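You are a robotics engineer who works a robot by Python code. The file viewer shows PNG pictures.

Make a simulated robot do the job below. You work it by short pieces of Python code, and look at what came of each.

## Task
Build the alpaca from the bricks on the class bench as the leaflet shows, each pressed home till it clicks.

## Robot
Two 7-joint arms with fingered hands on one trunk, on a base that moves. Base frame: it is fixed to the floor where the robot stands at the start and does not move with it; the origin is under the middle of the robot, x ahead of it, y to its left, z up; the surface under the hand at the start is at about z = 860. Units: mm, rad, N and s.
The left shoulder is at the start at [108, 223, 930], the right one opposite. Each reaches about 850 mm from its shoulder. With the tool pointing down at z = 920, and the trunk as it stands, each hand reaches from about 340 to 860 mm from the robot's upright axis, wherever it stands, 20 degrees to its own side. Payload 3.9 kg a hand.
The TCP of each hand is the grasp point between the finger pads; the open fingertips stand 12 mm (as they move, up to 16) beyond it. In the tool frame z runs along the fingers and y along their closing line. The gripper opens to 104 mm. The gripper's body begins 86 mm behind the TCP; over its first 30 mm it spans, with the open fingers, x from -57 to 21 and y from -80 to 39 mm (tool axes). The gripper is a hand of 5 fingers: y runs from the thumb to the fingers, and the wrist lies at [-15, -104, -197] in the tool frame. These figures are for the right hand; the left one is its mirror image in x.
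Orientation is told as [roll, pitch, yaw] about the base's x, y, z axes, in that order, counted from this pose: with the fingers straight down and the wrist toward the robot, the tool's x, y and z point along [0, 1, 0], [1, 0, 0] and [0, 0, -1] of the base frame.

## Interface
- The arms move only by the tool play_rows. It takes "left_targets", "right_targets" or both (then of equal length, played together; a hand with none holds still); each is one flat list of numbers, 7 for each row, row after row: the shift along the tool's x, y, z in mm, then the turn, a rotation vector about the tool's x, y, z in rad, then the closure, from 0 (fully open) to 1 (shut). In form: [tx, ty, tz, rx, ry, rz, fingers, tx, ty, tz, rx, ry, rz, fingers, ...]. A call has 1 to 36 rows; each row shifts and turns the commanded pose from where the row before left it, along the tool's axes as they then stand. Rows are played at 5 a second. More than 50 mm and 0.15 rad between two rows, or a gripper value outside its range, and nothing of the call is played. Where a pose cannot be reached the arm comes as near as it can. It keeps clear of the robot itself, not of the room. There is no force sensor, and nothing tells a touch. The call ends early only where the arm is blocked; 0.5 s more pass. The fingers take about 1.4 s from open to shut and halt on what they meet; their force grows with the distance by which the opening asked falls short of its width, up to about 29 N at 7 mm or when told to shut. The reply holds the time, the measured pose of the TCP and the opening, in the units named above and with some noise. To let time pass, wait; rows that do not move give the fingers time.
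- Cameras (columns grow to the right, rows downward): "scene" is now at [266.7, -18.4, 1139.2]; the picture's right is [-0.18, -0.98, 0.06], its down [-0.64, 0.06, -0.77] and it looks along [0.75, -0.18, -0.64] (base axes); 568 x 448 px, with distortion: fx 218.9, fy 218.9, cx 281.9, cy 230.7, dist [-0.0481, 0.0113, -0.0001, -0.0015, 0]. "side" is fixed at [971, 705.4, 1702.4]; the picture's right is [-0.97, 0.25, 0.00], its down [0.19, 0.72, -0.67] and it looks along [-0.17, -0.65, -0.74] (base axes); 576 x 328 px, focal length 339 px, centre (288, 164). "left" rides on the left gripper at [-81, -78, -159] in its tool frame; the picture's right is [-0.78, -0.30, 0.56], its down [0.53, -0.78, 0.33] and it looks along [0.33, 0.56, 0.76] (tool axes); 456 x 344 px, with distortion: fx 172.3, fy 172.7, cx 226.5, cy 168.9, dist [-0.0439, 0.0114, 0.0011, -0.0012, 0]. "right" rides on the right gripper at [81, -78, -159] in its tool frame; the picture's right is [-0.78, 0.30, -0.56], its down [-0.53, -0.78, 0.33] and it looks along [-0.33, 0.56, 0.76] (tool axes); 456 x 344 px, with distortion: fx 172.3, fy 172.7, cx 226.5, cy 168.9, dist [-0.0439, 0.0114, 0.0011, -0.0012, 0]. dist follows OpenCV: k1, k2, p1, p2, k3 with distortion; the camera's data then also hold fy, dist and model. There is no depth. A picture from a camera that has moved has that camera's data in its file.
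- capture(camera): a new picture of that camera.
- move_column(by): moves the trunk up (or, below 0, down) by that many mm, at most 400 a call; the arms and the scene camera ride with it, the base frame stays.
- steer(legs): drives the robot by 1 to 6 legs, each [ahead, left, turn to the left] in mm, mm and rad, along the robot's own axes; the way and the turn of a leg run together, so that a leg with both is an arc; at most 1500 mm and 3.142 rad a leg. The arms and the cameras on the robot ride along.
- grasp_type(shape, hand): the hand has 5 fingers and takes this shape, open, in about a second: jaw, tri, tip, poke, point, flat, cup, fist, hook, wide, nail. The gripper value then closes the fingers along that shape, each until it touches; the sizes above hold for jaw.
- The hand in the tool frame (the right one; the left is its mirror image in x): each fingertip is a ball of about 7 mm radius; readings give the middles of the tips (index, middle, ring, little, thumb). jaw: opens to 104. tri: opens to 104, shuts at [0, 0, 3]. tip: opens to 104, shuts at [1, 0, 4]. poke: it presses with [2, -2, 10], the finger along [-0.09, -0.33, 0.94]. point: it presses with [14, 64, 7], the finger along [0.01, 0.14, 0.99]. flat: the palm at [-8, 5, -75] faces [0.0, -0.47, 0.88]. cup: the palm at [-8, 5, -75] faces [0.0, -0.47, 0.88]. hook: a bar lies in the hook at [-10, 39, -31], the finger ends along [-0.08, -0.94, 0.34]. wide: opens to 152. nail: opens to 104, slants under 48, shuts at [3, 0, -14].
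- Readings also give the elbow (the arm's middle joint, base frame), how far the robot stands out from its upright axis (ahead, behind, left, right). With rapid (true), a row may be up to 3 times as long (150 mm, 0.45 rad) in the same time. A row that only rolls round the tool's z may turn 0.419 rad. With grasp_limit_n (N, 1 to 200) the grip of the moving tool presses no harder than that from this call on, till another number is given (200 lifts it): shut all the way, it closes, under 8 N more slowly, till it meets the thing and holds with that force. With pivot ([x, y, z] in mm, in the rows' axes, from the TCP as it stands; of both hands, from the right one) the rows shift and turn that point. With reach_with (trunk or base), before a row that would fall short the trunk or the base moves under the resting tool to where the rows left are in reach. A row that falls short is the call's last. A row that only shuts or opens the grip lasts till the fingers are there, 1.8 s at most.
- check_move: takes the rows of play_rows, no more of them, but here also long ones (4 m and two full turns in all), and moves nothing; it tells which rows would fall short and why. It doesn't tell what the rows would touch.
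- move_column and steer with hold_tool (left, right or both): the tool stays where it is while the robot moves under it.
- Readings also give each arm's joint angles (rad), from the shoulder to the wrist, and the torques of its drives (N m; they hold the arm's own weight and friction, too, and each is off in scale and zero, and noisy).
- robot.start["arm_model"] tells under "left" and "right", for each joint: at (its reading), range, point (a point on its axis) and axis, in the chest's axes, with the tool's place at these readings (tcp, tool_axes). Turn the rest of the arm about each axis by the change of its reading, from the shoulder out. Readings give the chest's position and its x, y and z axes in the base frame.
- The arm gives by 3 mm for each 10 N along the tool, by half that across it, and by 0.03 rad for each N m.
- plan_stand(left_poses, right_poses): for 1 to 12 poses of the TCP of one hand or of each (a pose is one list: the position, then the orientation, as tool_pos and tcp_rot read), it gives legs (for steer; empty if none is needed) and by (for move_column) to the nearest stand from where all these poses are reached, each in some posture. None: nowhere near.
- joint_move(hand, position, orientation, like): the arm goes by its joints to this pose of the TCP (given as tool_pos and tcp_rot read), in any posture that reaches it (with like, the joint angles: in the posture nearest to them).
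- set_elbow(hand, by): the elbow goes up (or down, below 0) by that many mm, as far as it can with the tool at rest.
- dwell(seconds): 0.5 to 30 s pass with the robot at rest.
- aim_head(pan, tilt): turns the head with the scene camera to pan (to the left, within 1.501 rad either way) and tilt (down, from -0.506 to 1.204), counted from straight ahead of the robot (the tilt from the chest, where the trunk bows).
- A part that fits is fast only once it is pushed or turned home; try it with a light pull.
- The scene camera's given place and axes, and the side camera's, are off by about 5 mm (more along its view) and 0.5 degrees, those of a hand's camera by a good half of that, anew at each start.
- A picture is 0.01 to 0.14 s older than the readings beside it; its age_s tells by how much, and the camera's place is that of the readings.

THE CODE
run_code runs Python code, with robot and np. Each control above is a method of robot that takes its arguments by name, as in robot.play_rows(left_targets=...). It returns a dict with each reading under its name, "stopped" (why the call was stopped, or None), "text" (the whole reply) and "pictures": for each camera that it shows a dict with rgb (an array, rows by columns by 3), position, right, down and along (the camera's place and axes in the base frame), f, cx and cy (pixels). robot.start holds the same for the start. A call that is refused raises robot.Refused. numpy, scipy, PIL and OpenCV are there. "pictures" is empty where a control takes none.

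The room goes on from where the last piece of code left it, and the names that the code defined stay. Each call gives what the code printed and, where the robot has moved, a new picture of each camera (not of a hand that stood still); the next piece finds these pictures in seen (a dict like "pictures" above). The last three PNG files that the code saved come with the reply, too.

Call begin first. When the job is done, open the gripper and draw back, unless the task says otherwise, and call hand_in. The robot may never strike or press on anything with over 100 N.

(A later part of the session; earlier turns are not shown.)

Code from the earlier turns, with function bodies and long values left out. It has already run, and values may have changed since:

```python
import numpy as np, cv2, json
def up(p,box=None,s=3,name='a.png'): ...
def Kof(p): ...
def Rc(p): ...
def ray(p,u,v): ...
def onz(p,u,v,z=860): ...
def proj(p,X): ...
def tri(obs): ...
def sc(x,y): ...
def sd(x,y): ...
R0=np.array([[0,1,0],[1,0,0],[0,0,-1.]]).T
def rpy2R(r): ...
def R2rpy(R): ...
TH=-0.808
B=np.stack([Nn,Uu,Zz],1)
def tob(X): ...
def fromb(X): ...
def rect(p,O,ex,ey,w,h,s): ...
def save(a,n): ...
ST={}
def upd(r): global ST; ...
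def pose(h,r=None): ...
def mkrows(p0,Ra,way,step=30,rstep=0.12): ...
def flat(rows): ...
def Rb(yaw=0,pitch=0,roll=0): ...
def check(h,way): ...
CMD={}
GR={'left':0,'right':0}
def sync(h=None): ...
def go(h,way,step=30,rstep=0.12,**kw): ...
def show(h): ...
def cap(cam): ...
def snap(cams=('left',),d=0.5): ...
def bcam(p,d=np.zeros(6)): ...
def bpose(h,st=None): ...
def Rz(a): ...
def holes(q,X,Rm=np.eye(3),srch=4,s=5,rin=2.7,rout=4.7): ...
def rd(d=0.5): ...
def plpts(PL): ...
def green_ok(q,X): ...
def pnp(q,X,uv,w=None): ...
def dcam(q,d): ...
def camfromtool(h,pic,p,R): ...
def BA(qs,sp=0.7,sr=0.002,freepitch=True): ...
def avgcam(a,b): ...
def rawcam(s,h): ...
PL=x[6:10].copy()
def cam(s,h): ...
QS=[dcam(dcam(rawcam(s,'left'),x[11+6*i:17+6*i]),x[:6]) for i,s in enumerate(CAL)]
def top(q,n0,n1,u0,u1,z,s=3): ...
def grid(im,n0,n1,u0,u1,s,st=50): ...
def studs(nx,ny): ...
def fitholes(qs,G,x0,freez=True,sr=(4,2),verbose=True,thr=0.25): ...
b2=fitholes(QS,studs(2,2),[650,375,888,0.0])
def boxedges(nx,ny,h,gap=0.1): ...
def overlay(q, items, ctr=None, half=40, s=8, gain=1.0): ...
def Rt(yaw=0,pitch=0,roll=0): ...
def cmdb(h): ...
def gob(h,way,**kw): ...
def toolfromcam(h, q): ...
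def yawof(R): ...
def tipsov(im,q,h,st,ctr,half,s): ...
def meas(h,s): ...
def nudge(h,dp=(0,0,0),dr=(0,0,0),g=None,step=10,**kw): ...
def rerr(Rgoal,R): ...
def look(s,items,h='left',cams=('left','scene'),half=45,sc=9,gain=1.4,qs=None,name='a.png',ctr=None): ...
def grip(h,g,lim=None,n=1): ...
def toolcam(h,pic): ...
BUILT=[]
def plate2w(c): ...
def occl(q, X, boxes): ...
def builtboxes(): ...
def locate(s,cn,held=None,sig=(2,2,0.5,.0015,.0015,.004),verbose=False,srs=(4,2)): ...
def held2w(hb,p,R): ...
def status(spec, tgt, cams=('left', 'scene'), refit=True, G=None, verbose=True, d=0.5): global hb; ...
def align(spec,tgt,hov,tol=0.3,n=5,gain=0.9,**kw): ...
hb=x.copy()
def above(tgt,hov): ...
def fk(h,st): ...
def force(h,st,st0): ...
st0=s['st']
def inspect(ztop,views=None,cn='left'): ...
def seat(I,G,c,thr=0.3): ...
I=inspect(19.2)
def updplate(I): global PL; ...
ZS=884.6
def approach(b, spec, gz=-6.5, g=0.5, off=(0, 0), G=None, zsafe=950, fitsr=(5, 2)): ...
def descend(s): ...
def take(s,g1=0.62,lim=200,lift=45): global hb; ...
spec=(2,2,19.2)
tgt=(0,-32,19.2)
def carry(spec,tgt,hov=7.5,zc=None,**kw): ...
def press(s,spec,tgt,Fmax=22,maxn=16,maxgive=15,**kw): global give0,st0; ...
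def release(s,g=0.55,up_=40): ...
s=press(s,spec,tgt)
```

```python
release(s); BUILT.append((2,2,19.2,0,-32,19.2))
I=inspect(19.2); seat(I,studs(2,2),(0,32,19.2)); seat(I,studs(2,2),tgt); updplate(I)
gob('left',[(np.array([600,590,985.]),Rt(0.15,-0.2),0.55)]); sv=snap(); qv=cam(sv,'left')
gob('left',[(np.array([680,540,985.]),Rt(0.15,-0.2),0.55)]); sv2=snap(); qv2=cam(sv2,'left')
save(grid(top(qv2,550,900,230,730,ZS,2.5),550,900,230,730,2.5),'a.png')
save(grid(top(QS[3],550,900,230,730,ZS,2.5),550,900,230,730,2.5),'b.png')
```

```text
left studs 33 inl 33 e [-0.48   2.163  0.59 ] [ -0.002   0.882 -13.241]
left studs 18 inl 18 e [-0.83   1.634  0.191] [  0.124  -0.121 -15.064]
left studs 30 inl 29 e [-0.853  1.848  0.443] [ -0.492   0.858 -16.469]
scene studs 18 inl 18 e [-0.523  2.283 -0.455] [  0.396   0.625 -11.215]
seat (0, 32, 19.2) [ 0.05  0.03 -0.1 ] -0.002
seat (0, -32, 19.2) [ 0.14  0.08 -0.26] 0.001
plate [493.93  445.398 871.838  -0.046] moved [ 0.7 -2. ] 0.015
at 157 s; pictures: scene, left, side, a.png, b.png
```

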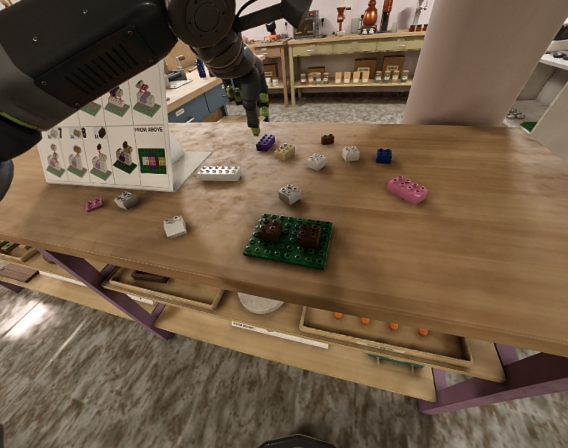

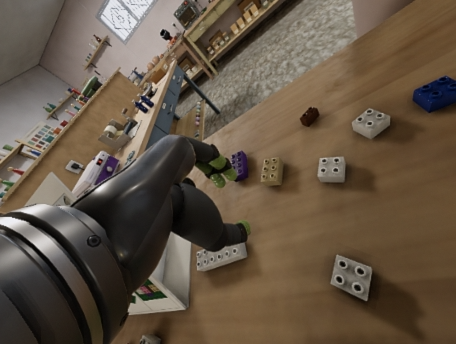

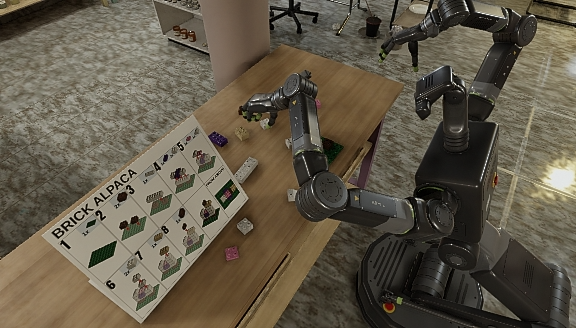

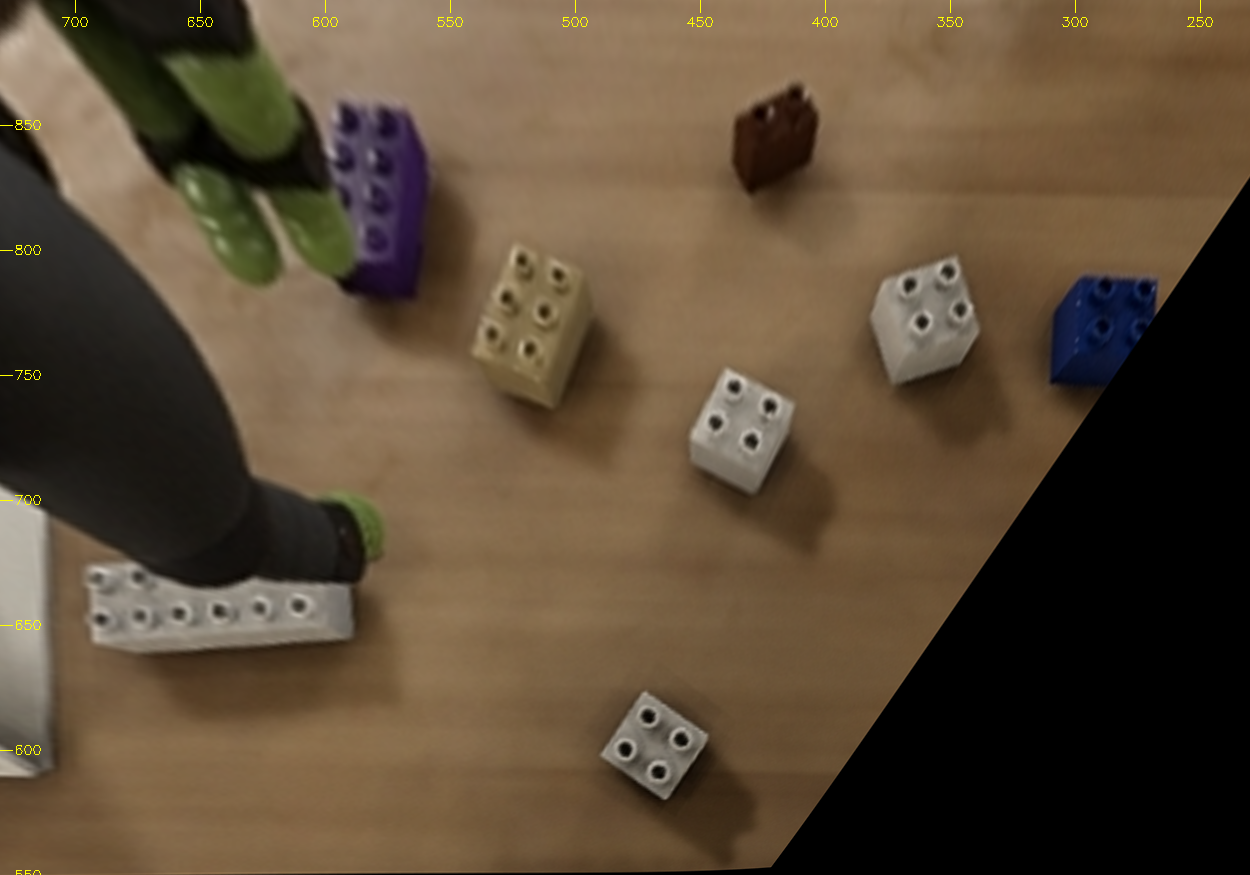

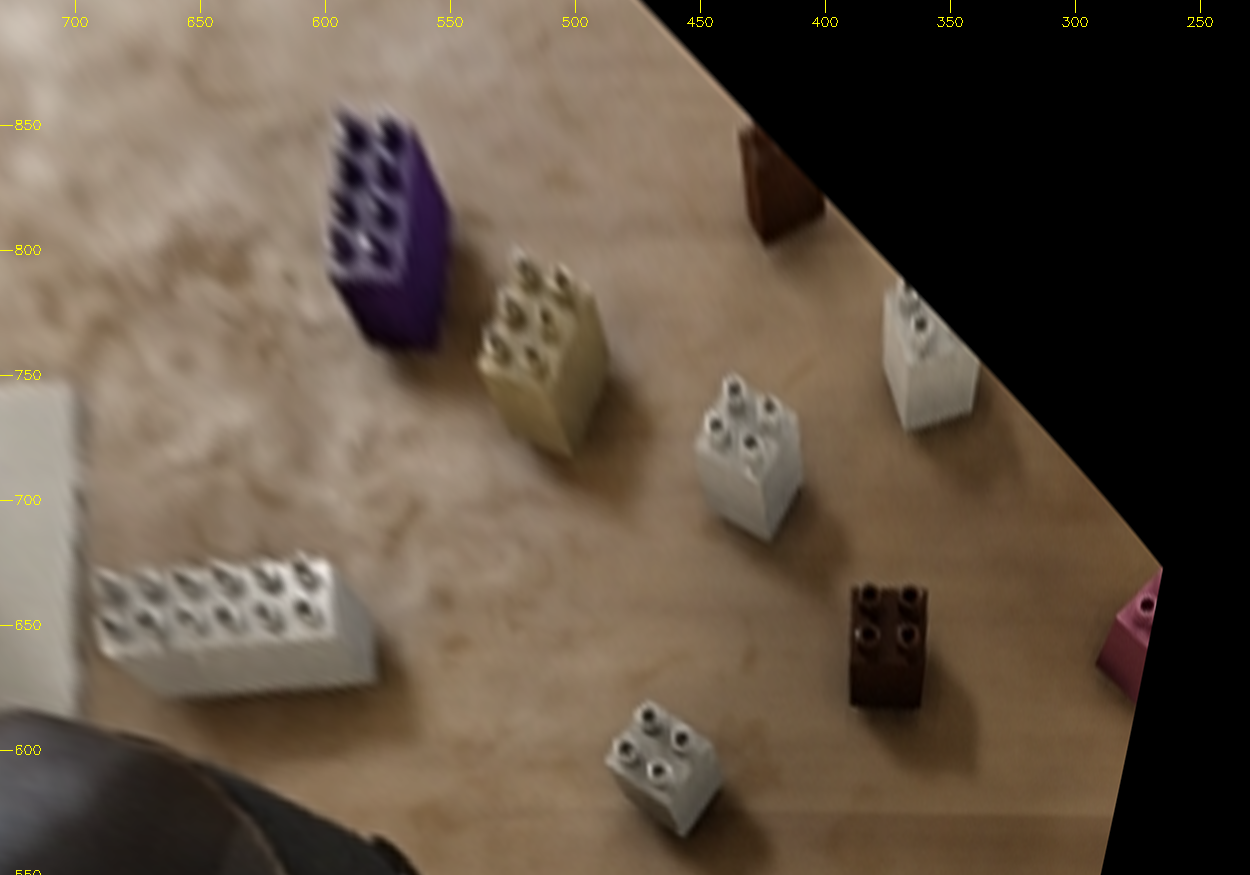

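```python
b3=fitholes([qv,qv2],studs(2,6),[663,650.5,ZS,0.07],False)
spec=(2,6,19.2); G=studs(2,6); G=G[G[:,1]<10]
s=approach(b3,spec,G=G,zsafe=960)
print(ST['left_elbow'] and tob(ST['left_elbow']))
```

```text
fit [663.028 650.765 884.6     0.068] n 19 med res 0.11
fit [663.451 650.457 884.6     0.069] n 8 med res 0.03
fit [664.408 650.543 884.6     0.068] n 8 med res 0.04
over [-2.   0.8 25.5] [0.003 0.008 0.065]
[ 312.823  817.057 1015.3  ]
at 161 s; pictures: scene, left, side
```

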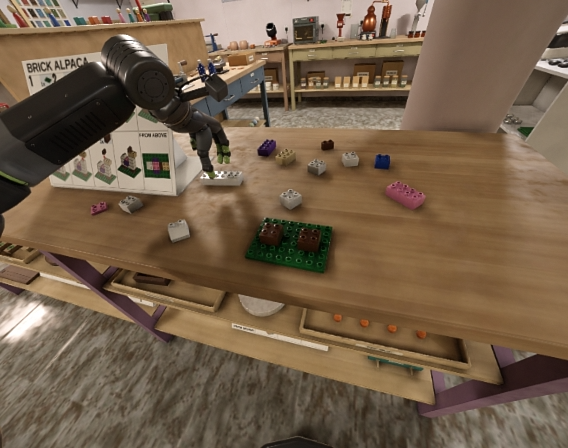

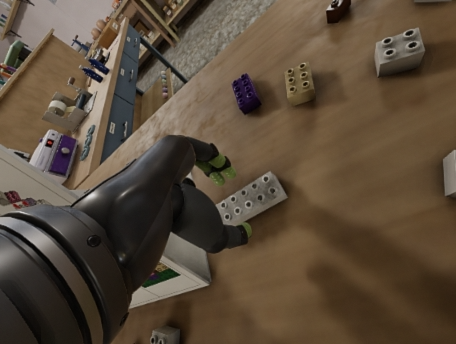

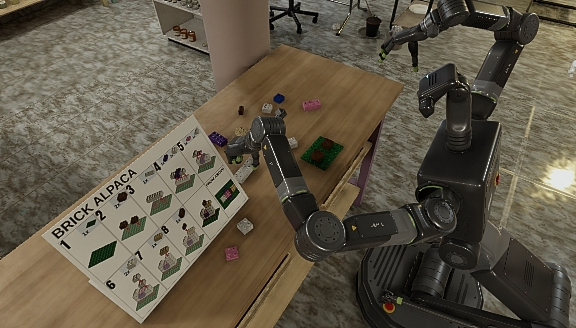

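```python
s=descend(s); take(s,lift=55)
tgt=(0,0,38.4)
s=carry(spec,tgt,G=G)
```

```text
at [ 0.1 -1.3  1.2] [-0.004 -0.001 -0.001]
at [-0.  -0.1 -0.5] [-0.004 -0.002  0.002]
hb [ 0.063  0.104  6.962 -0.002]
fit [-0.185  0.43   6.962  0.03 ] n 8 med res 0.07
fit [-0.382  0.247  6.962  0.02 ] n 8 med res 0.08
fit [-0.42   0.511  6.962  0.027] n 8 med res 0.04
22.9 [[-7.9, 19.4, 2.6], [8.1, 18.9, 3.9], [25.2, -4.9, -64.3], [37.1, -4.3, -70.5], [-0.4, -21.1, 2.6]]
err [-0.54 -0.87 25.28] rot [-0.002  0.001 -0.024] | n 20 e [ 0.8  0.2 -0.7] | dh [ 0.04 -0.51 -0.   -0.02] | cmd-meas [ 0.6  0.4 -0.3]
err [-0.34 -0.31 15.13] rot [-0.003  0.001  0.032] | n 19 e [-0.7  0.4 -0.2] | dh [-0.16 -0.61 -0.    0.04] | cmd-meas [ 0.7 -0.  -0.3]
err [ 0.6   0.43 13.98] rot [-0.002  0.002  0.006] | n 20 e [-0.   0.3 -0.2] | dh [ 0.02 -0.   -0.   -0.  ] | cmd-meas [ 0.  -0.5 -0.2]
err [ 0.56  1.12 13.88] rot [-0.002  0.002  0.016] | n 19 e [-0.1  0.5 -0.3] | dh [0.02 0.97 0.   0.01] | cmd-meas [ 0.2 -0.2 -0.1]
err [-0.24 -1.24  8.42] rot [-0.007 -0.005 -0.027] | n 19 e [-1.   0.3 -0.6] | dh [ 0.17 -0.28 -0.   -0.03] | cmd-meas [ 0.6  0.9 -0.3]
err [-0.39  0.72  8.1 ] rot [-0.     0.007 -0.001] | n 19 e [-0.1 -0.1 -0.6] | dh [ 0.01  0.03 -0.   -0.  ] | cmd-meas [ 1.   0.  -0.8]
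err [0.57 0.97 7.4 ] rot [ 0.002 -0.001 -0.004] | n 19 e [-0.3  0.4 -0.1] | dh [-0. -0. -0.  0.] | cmd-meas [ 0.3 -0.9 -0.7]
err [0.55 0.34 7.34] rot [ 0.001 -0.001 -0.003] | n 18 e [-0.4  0.4  0. ] | dh [-0.01 -0.01 -0.    0.  ] | cmd-meas [-0.2 -1.1 -0.5]
at 183 s; pictures: scene, left, side, b.png, a.png
```

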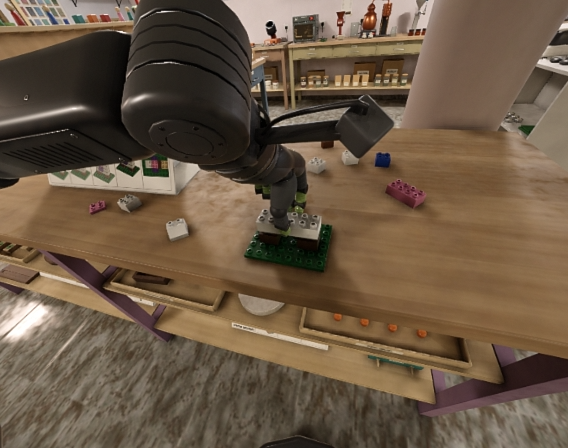

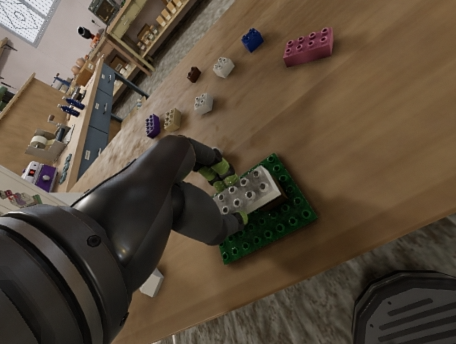

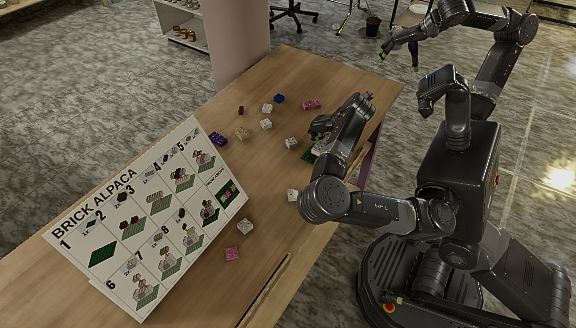

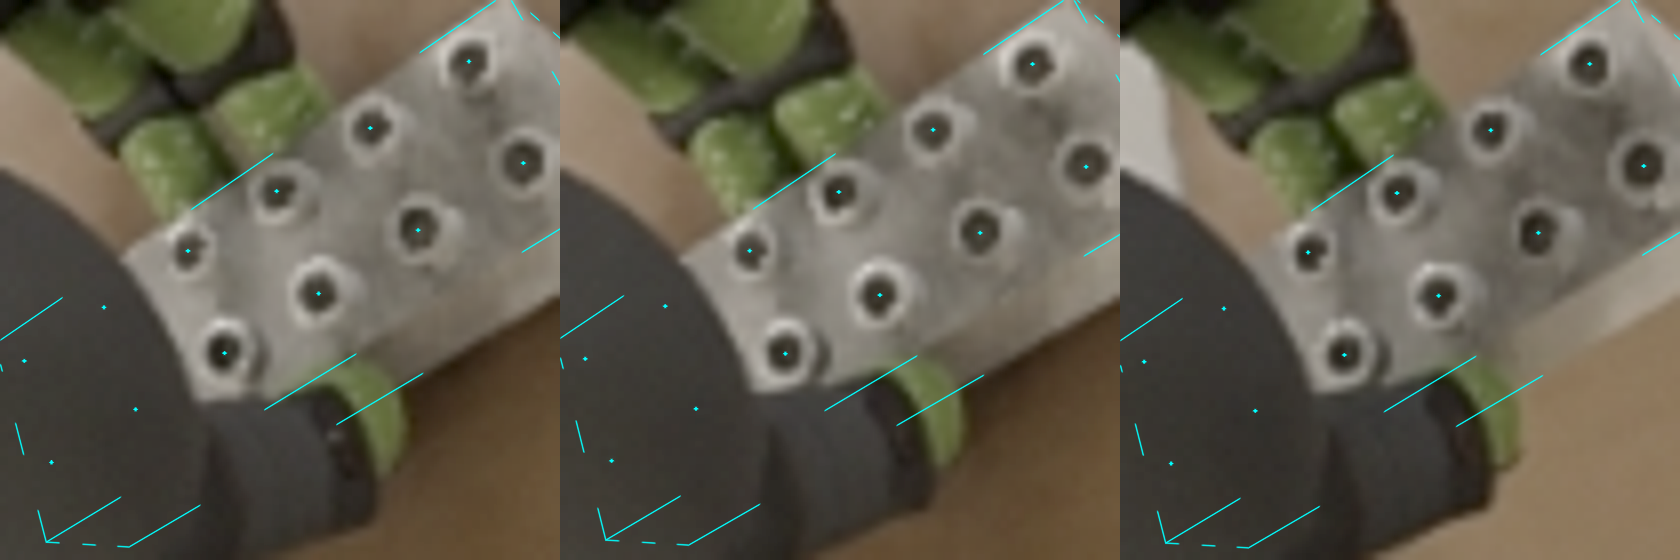

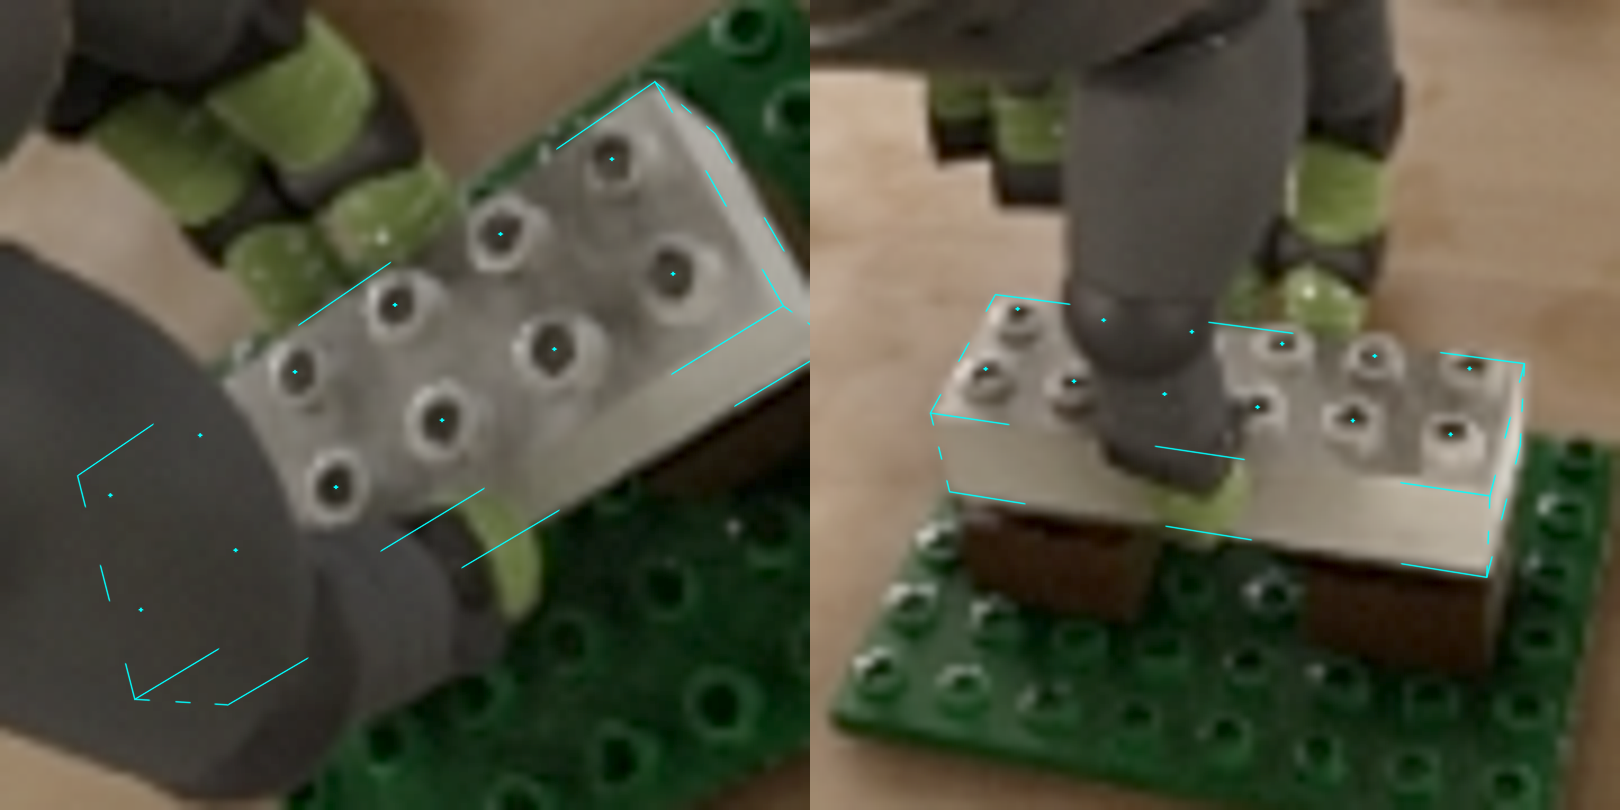

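```python
s=press(s,spec,tgt,Fmax=30,maxn=20,maxgive=18,G=G)
```

```text
err [ 0.55 -0.38  6.32] rot [ 0.002 -0.    -0.001] F [ 0.2 -0.1 -0.3] give 0.5 hb [-0.34  0.1   6.96  0.03]
err [-0.75 -0.38  5.28] rot [ 0.002 -0.001 -0.003] F [-0.2 -0.4  0.2] give 0.9 hb [-0.36  0.02  6.96  0.03]
err [0.61 0.22 3.32] rot [ 0.003 -0.001  0.001] F [ 0.7 -1.   1.7] give 0.5 hb [-0.34 -0.25  6.96  0.03]
err [0.66 0.14 3.16] rot [ 0.003 -0.002 -0.   ] F [0.1 0.6 4.3] give 1.8 hb [-0.35 -0.13  6.96  0.02]
err [0.71 0.21 2.94] rot [ 0.001 -0.003  0.001] F [-0.6  1.3  6.4] give 3.1 hb [-0.31 -0.01  6.96  0.03]
err [0.78 0.27 2.51] rot [ 0.001 -0.005  0.001] F [0.1 0.3 9.4] give 4.9 hb [-0.2   0.    6.96  0.03]
err [0.75 0.39 2.24] rot [-0.001 -0.007  0.002] F [-0.4  0.3 12.3] give 6.8 hb [-0.18  0.11  6.96  0.03]
err [0.9  0.43 1.62] rot [-0.001 -0.009 -0.   ] F [ 0.1  0.5 16.7] give 8.4 hb [0.02 0.26 6.96 0.03]
err [0.93 0.45 1.59] rot [-0.002 -0.01  -0.001] F [-0.2  0.8 17.8] give 10.5 hb [0.11 0.26 6.96 0.02]
err [ 0.92  0.62 -1.32] rot [-0.003 -0.011  0.   ] F [-0.3  0.6 18.4] give 9.8 hb [0.15 0.35 6.96 0.03]
err [ 1.04  0.78 -1.63] rot [-0.002 -0.01   0.005] F [-2.5  2.  21.1] give 11.7 hb [0.02 0.65 6.96 0.03]
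err [ 1.2   0.8  -2.08] rot [-0.004 -0.017  0.003] F [ 0.1  1.5 26.6] give 13.5 hb [0.49 0.66 6.96 0.02]
err [ 1.41  1.04 -2.49] rot [-0.005 -0.021  0.003] F [ 0.6  1.9 29.1] give 15.3 hb [0.79 0.9  6.96 0.02]
err [ 1.73  1.18 -2.98] rot [-0.004 -0.023  0.002] F [ 0.9  2.4 32.6] give 17.0 hb [1.01 1.15 6.96 0.02]
at 196 s; pictures: scene, left, side, a.png
```

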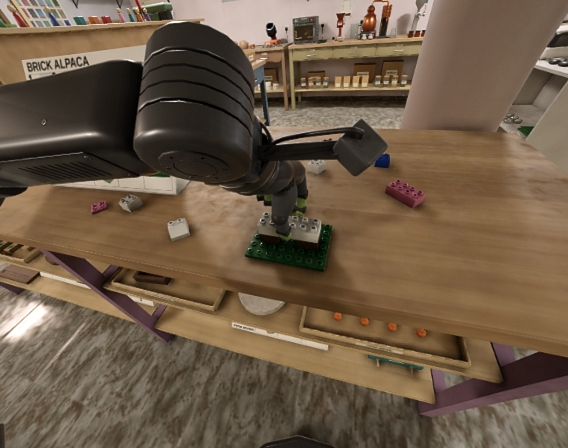

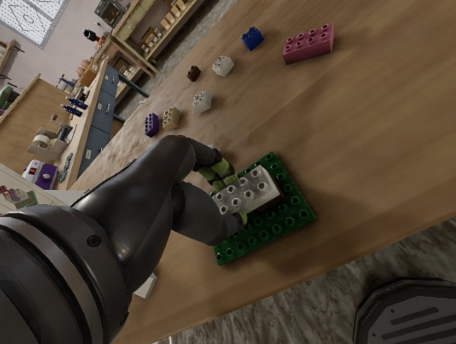

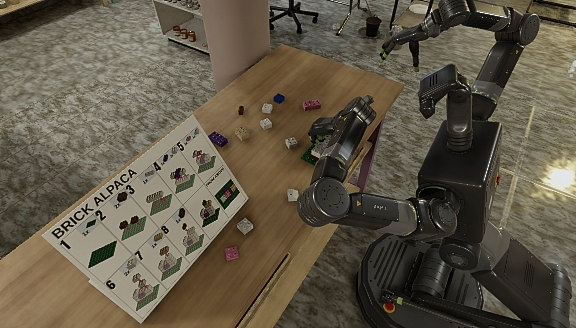

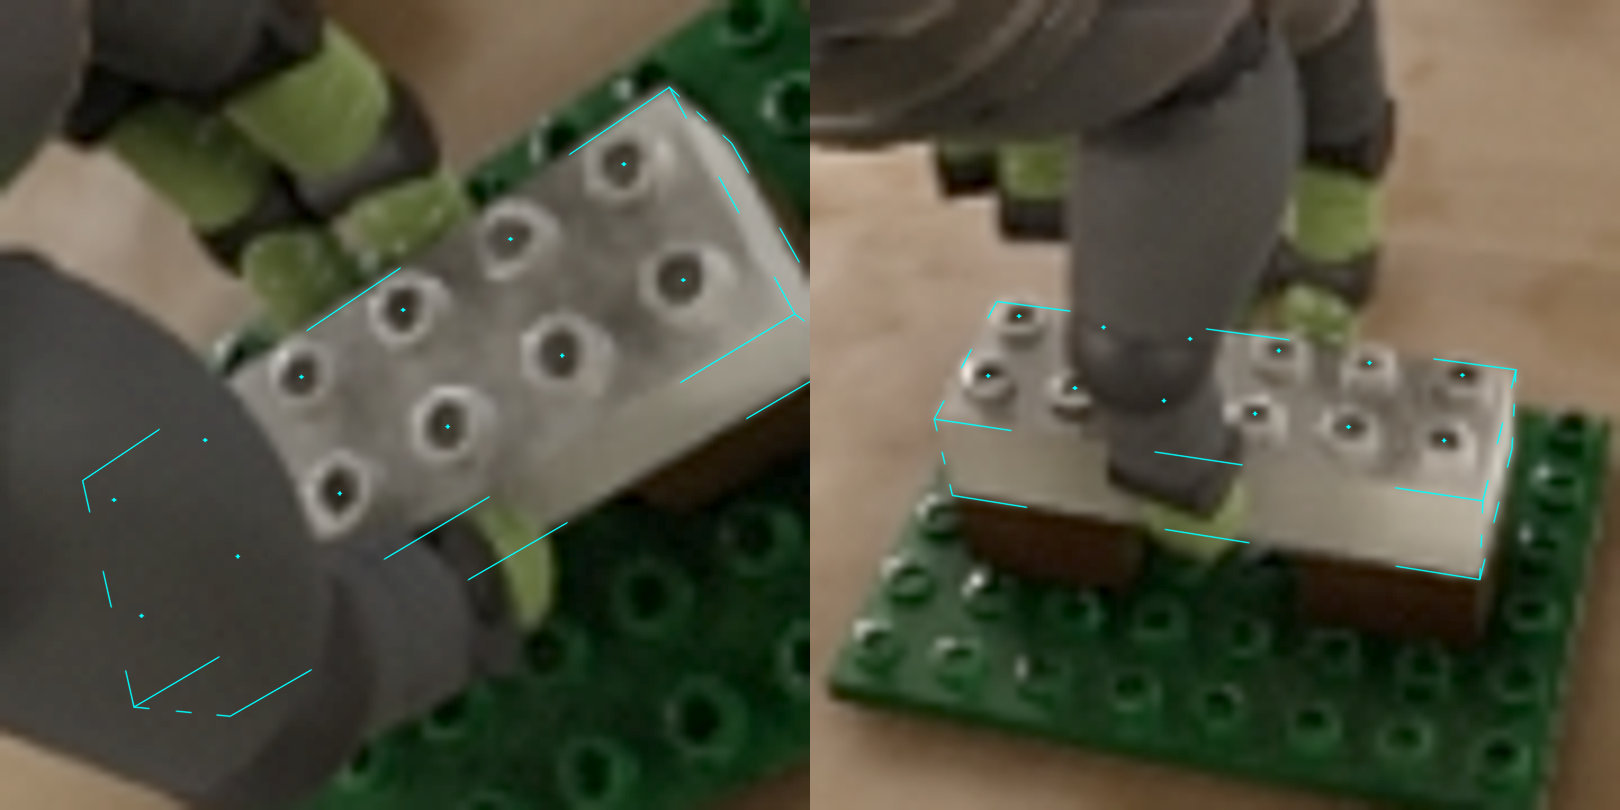

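```python
release(s); BUILT.append((2,6,19.2,0,0,38.4))
I=inspect(38.4); seat(I,studs(2,2),(0,32,38.4)); seat(I,studs(2,2),(0,-32,38.4)); updplate(I)
b4=fitholes([qv,qv2],studs(4,2),[828,585,ZS,-0.07],False)
def checkb(h,way): return check(h,[(fromb(w[0]),B@w[1],w[2]) for w in way])
print(checkb('left',[(np.r_[b4[:2],950],Rt(b4[3]),0.2),(np.r_[b4[:2],878],Rt(b4[3]),0.2)]))
print(onz(bcam(seen['scene']),290,435,250),onz(bcam(seen['scene']),290,435,150), ST['stands out'])
```

```text
left studs 24 inl 24 e [ 0.225 -0.422 -0.555] [-0.405  1.25   3.075]
left studs 18 inl 18 e [-0.357  0.154  0.543] [0.679 0.484 8.523]
left studs 20 inl 19 e [ 0.749 -0.265 -0.508] [-0.536  0.553  4.466]
scene studs 16 inl 15 e [ 0.721  0.386 -0.609] [ 0.109 -0.112  4.401]
seat (0, 32, 38.4) [ 0.24  0.04 -0.01] -0.008
seat (0, -32, 38.4) [ 0.31  0.21 -0.15] -0.003
plate [493.632 445.439 871.838  -0.051] moved [-0.3  0. ] -0.005
fit [829.416 583.495 884.6     0.004] n 6 med res 0.14
left hand would fall short: row 1, 2 (row 1: the arm is stretched; short by 22.0 mm and 0.017 rad; another posture of the arm reaches the last pose; with reach_with the robot looks for a place from which the rows are in reach)
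left fingertips at the last pose, as now bent (base frame): [[1010.0, -225.0, 873.0], [1022.0, -211.0, 873.0], [1008.0, -174.0, 932.0], [1016.0, -165.0, 939.0], [972.0, -173.0, 874.0]]
[259.261 428.874 250.   ] [259.159 434.71  150.   ] [538.0, 453.0, 572.0, 525.0]
at 207 s; pictures: scene, left, side
```

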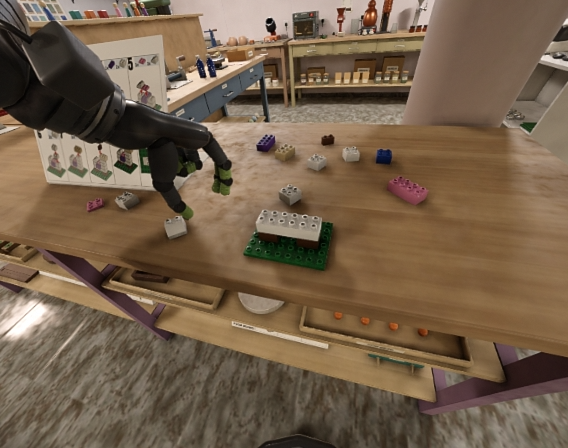

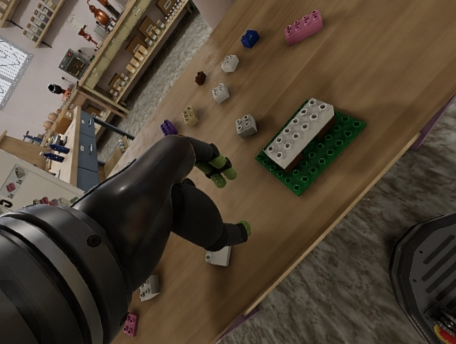

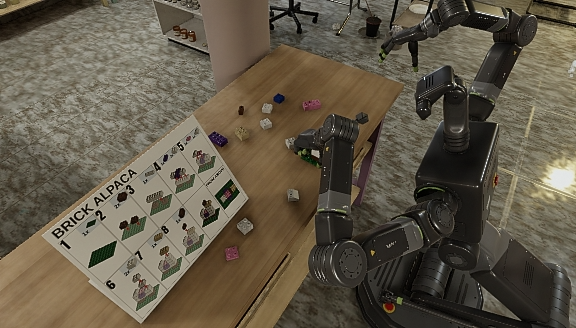

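```python
def drive(n,u):
    x,y,hd=ST['robot x, y, heading']; d=fromb([n,u,0])-np.array([x,y,0]); c_,s_=np.cos(hd),np.sin(hd)
    offs={h:(CMD[h][0]-pose(h)[0]) for h in CMD}
    r=upd(robot.steer(legs=[[float(c_*d[0]+s_*d[1]),float(-s_*d[0]+c_*d[1]),0.0]])); rd(1.0); sync()
    x,y,hd=ST['robot x, y, heading']; print('robot at',tob([x,y,0]).round(1),round(hd-TH,3))
gob('left',[(np.array([560,520,980.]),Rt(0),0.2)])
drive(75,320)
print(checkb('left',[(np.r_[b4[:2],950],Rt(b4[3]),0.2),(np.r_[b4[:2],878],Rt(b4[3]),0.2)]))
gob('left',[(np.array([790,610,960.]),Rt(0),0.2)]); sv3=snap(); qv3=cam(sv3,'left'); print(tob(ST['left_elbow']))
save(grid(top(qv3,700,900,330,630,ZS,4),700,900,330,630,4),'a.png')
```

```text
robot at [ 77.8 319.    0. ] 0.014
every row is in reach
left fingertips at the last pose, as now bent (base frame): [[1021.0, -237.0, 875.0], [1034.0, -224.0, 875.0], [1007.0, -173.0, 934.0], [1015.0, -164.0, 941.0], [960.0, -160.0, 876.0]]
[ 427.74   733.366 1043.   ]
at 214 s; pictures: scene, right, left, side, a.png
```

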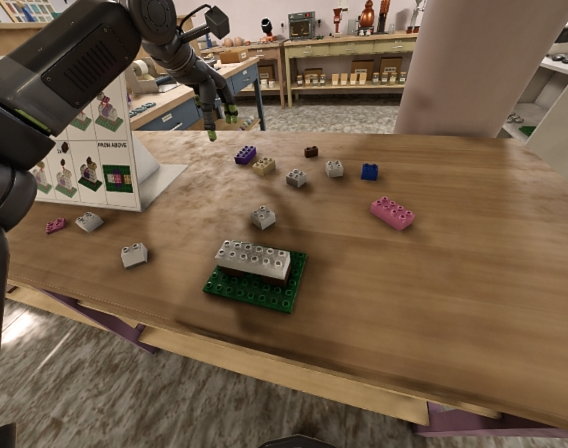

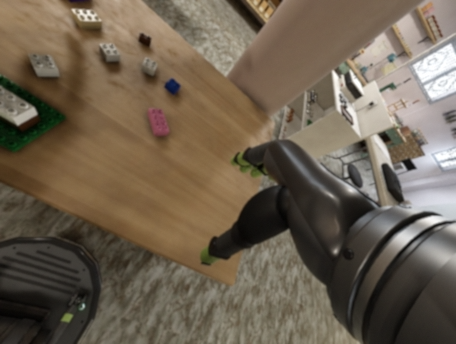

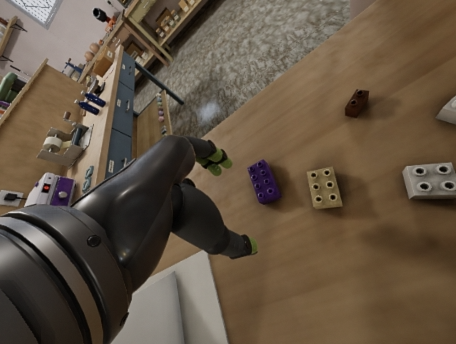

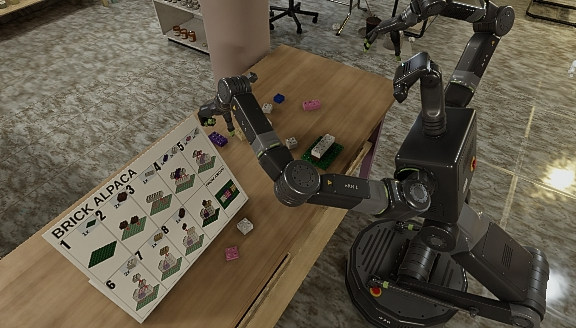

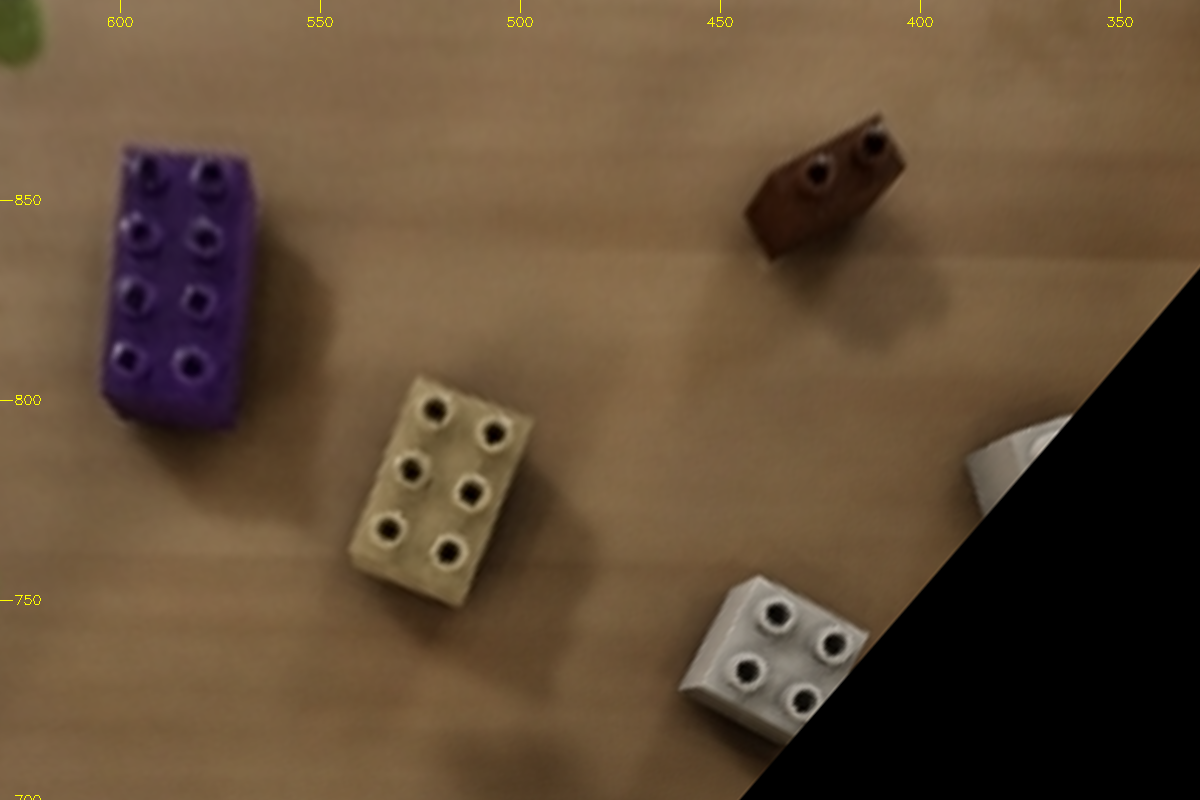

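```python
b4=fitholes([qv3],studs(4,2),[833,587.5,ZS,-0.11],False)
spec=(4,2,19.2); G=studs(4,2)
s=approach(b4,spec,g=0.18,zsafe=950); s=descend(s); print(ST['left_fingertips'],tob(ST['left_elbow']))
```

```text
fit [833.088 587.439 884.6    -0.099] n 8 med res 0.09
fit [832.114 587.785 884.6    -0.098] n 8 med res 0.05
fit [833.732 588.431 884.6    -0.099] n 8 med res 0.03
over [-0.   0.4 25.3] [ 0.002  0.001 -0.1  ]
at [-1.8  0.5  0.8] [-0.005 -0.001  0.01 ]
at [ 0.4  0.9 -0.9] [-0.005 -0.002  0.006]
at [ 0.9 -0.3 -1.3] [-0.006 -0.004  0.002]
[[-9.3, 50.0, 3.8], [8.6, 50.3, 4.2], [25.6, -6.6, -54.9], [37.7, -8.0, -62.3], [0.7, -49.1, 3.1]] [ 453.108  715.621 1000.8  ]
at 222 s; pictures: scene, left, side, a.png
```

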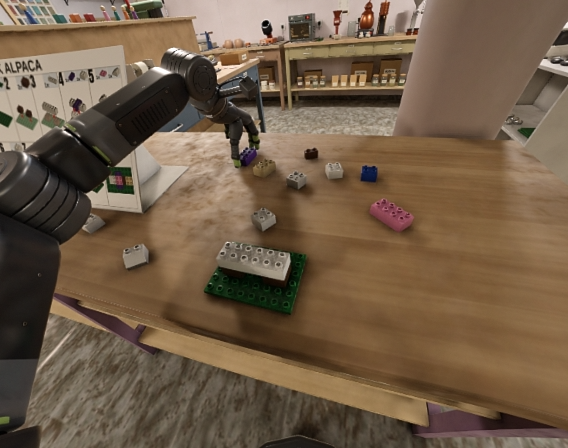

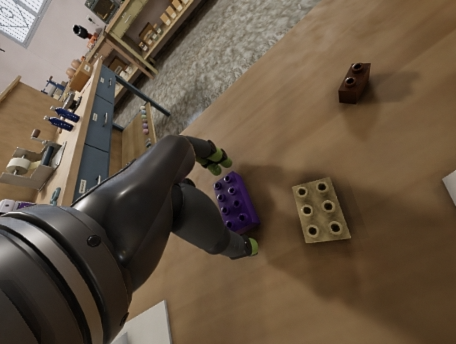

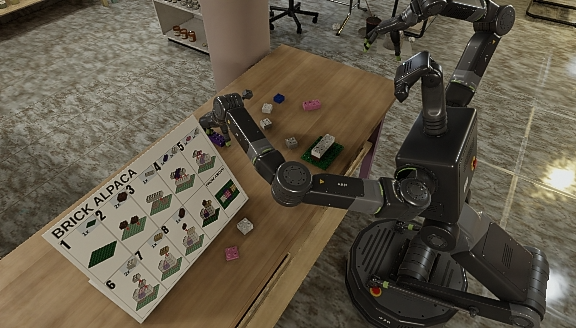

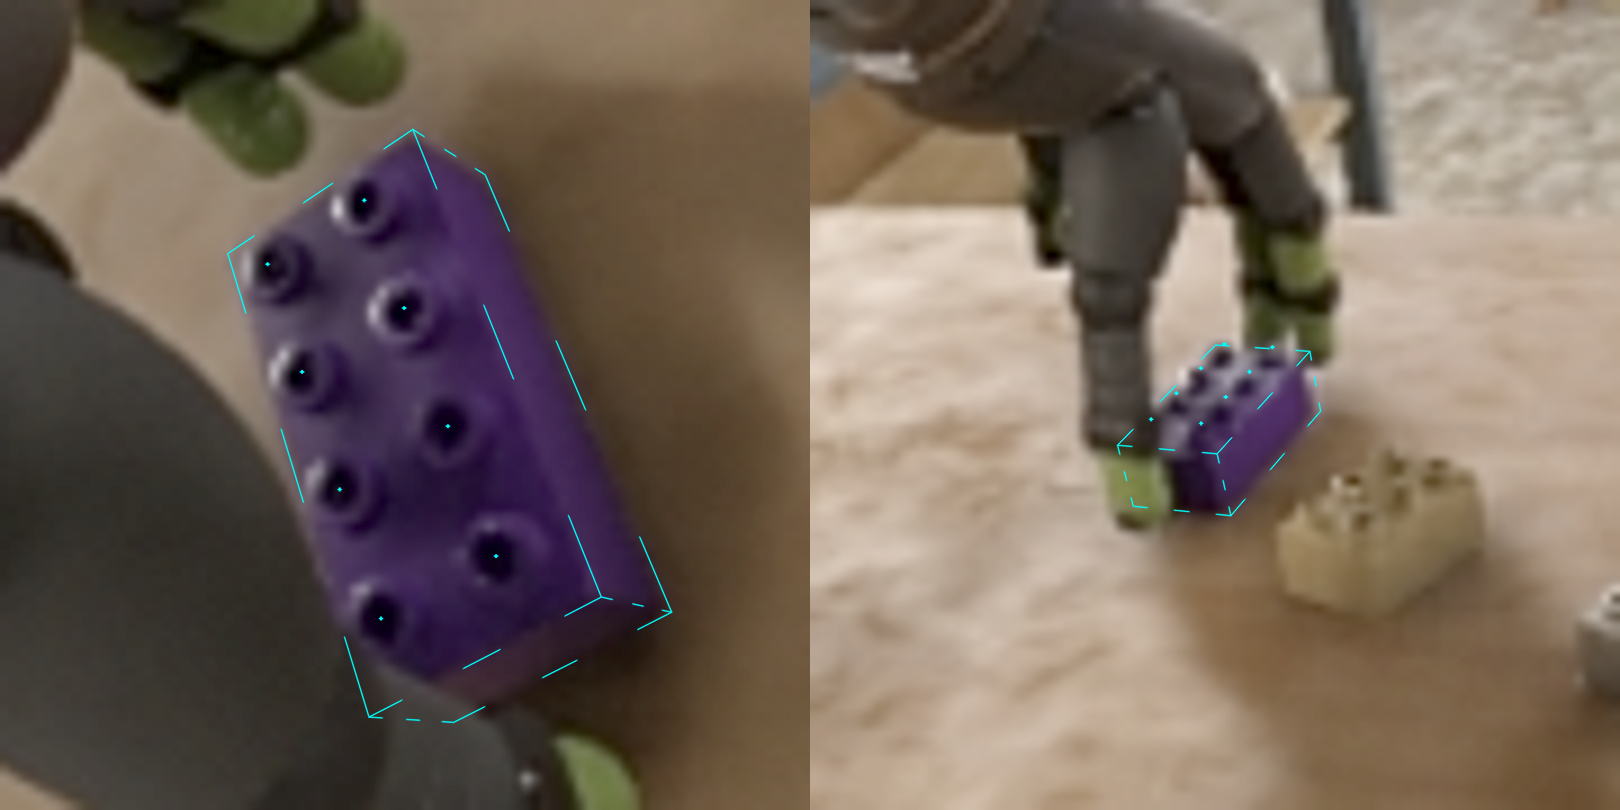

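```python
G=G[~((G[:,0]<-20)&(G[:,1]>0))]; s['G']=G
take(s,g1=0.32,lift=60)
gob('left',[(np.array([760,560,965.]),Rt(-0.05),1),(np.array([590,500,965.]),Rt(-0.05),1)],step=20)
drive(10,350)
def refind(cams=('left','scene')):
    s=snap(cams); global PL
    for k in range(2):
        E=[]
        for cn in cams:
            q,e,n=locate(s,cn,sig=(6,6,.6,.0015,.0015,.03),verbose=k==1,srs=(6,3,2) if k==0 else (3,2))
            if n>=8: E.append(e)
        if E: e=np.mean(E,0); PL=PL+np.array([-e[0],-e[1],0,-e[5]])
    print('plate',PL); return s
gob('left',[(np.array([490,500,960.]),Rt(-0.05),1)],step=20)
s=refind()
```

```text
hb [-0.874  0.142  7.758 -0.002]
fit [ 0.7   -0.07   7.758 -0.006] n 7 med res 0.09
fit [ 0.957 -0.171  7.758  0.   ] n 7 med res 0.07
fit [ 0.884 -0.25   7.758 -0.001] n 7 med res 0.13
51.1 [[-8.3, 36.9, 3.7], [8.2, 36.6, 3.6], [25.2, -5.1, -64.6], [36.6, -6.3, -69.6], [0.6, -35.6, 2.9]]
robot at [  9.2 347.4   0. ] 0.006
left studs 23 inl 23 e [ 0.017  0.298 -0.203] [-0.062  1.012 -3.525]
scene studs 16 inl 15 e [-0.023 -0.294 -0.204] [-0.216  0.146  3.633]
plate [493.776 444.57  871.838  -0.053]
at 236 s; pictures: scene, right, left, side, b.png
```

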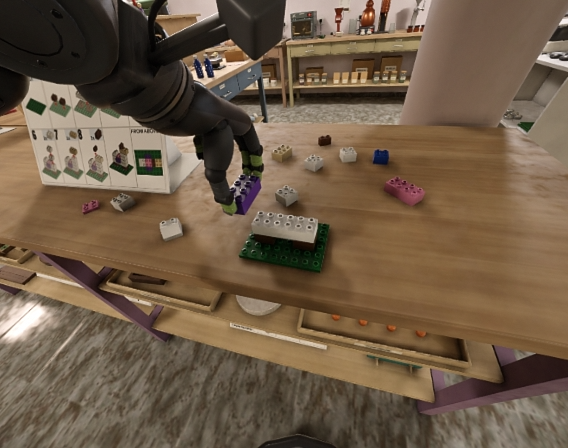

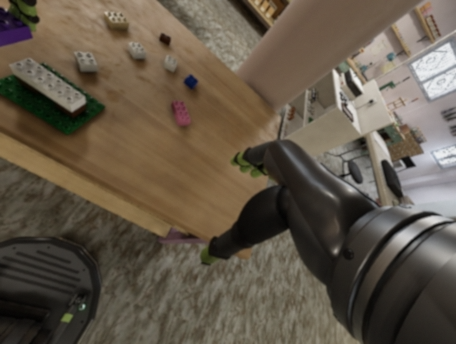

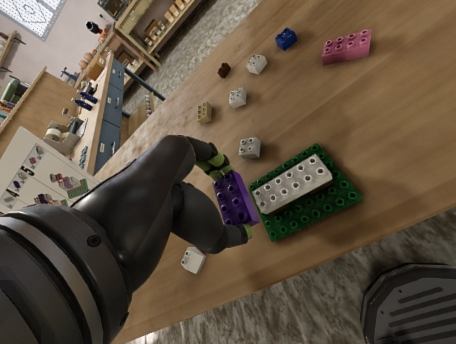

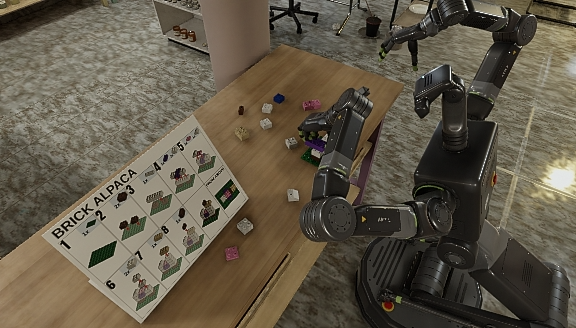

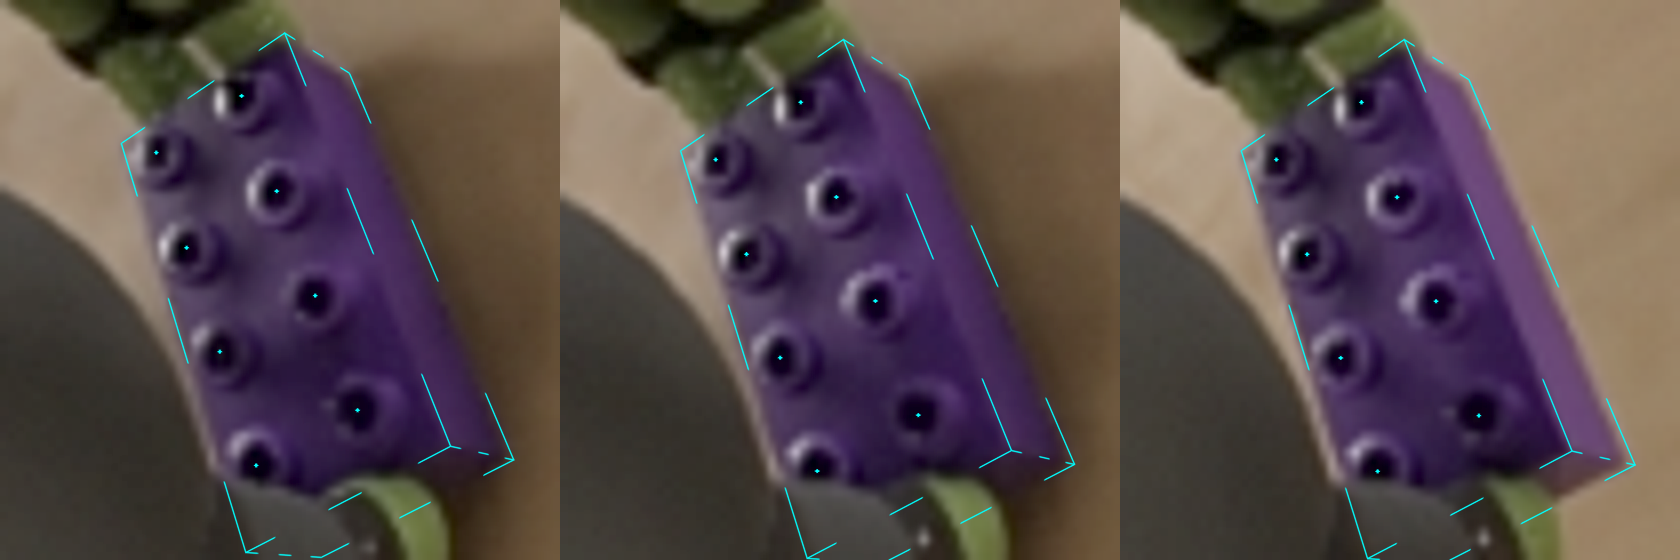

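```python
tgt=(0,0,57.6)
s=carry(spec,tgt,G=G)
```

```text
err [ 0.27 -1.6  24.93] rot [-0.002 -0.002  0.002] | n 20 e [ 0.2  0.  -0.3] | dh [ 0.09  0.48 -0.   -0.  ] | cmd-meas [-0.1  2.1  0.1]
err [-0.07  1.34 14.65] rot [-0.002 -0.001  0.005] | n 19 e [ 0.4 -0.   0. ] | dh [-0.02 -0.03 -0.    0.  ] | cmd-meas [-0.1  0.6  0.5]
err [-0.06  0.68 14.79] rot [-0.002  0.001 -0.004] | n 19 e [ 0.8 -0.4 -0.3] | dh [ 0.01 -0.   -0.    0.  ] | cmd-meas [-0.   0.  -0.2]
err [-0.05  0.7  14.89] rot [-0.002  0.001 -0.004] | n 19 e [ 0.7 -0.5 -0.2] | dh [-0. -0. -0. -0.] | cmd-meas [-0.  -0.  -0.3]
err [ 0.45 -0.51  8.1 ] rot [-0.002  0.001 -0.006] | n 19 e [ 0.6 -0.4 -1.3] | dh [ 0.   -0.01 -0.   -0.  ] | cmd-meas [-0.5  0.6 -0.2]
err [0.94 0.65 6.4 ] rot [-0.001  0.001  0.005] | n 19 e [ 0.3 -0.5 -0.3] | dh [ 0.    0.01 -0.    0.  ] | cmd-meas [-1.4 -0.1  1. ]
err [-0.47  0.38  8.24] rot [-0.001  0.001  0.001] | n 19 e [ 0.4 -0.2 -0.6] | dh [-0.   -0.02 -0.   -0.  ] | cmd-meas [-0.8 -0.4  0.1]
err [-0.3  -0.65  6.72] rot [-0.001  0.001  0.001] | n 18 e [-0.  -0.4 -0.3] | dh [ 0. -0. -0.  0.] | cmd-meas [-0.6  0.2  1. ]
at 245 s; pictures: scene, left, side, a.png
```

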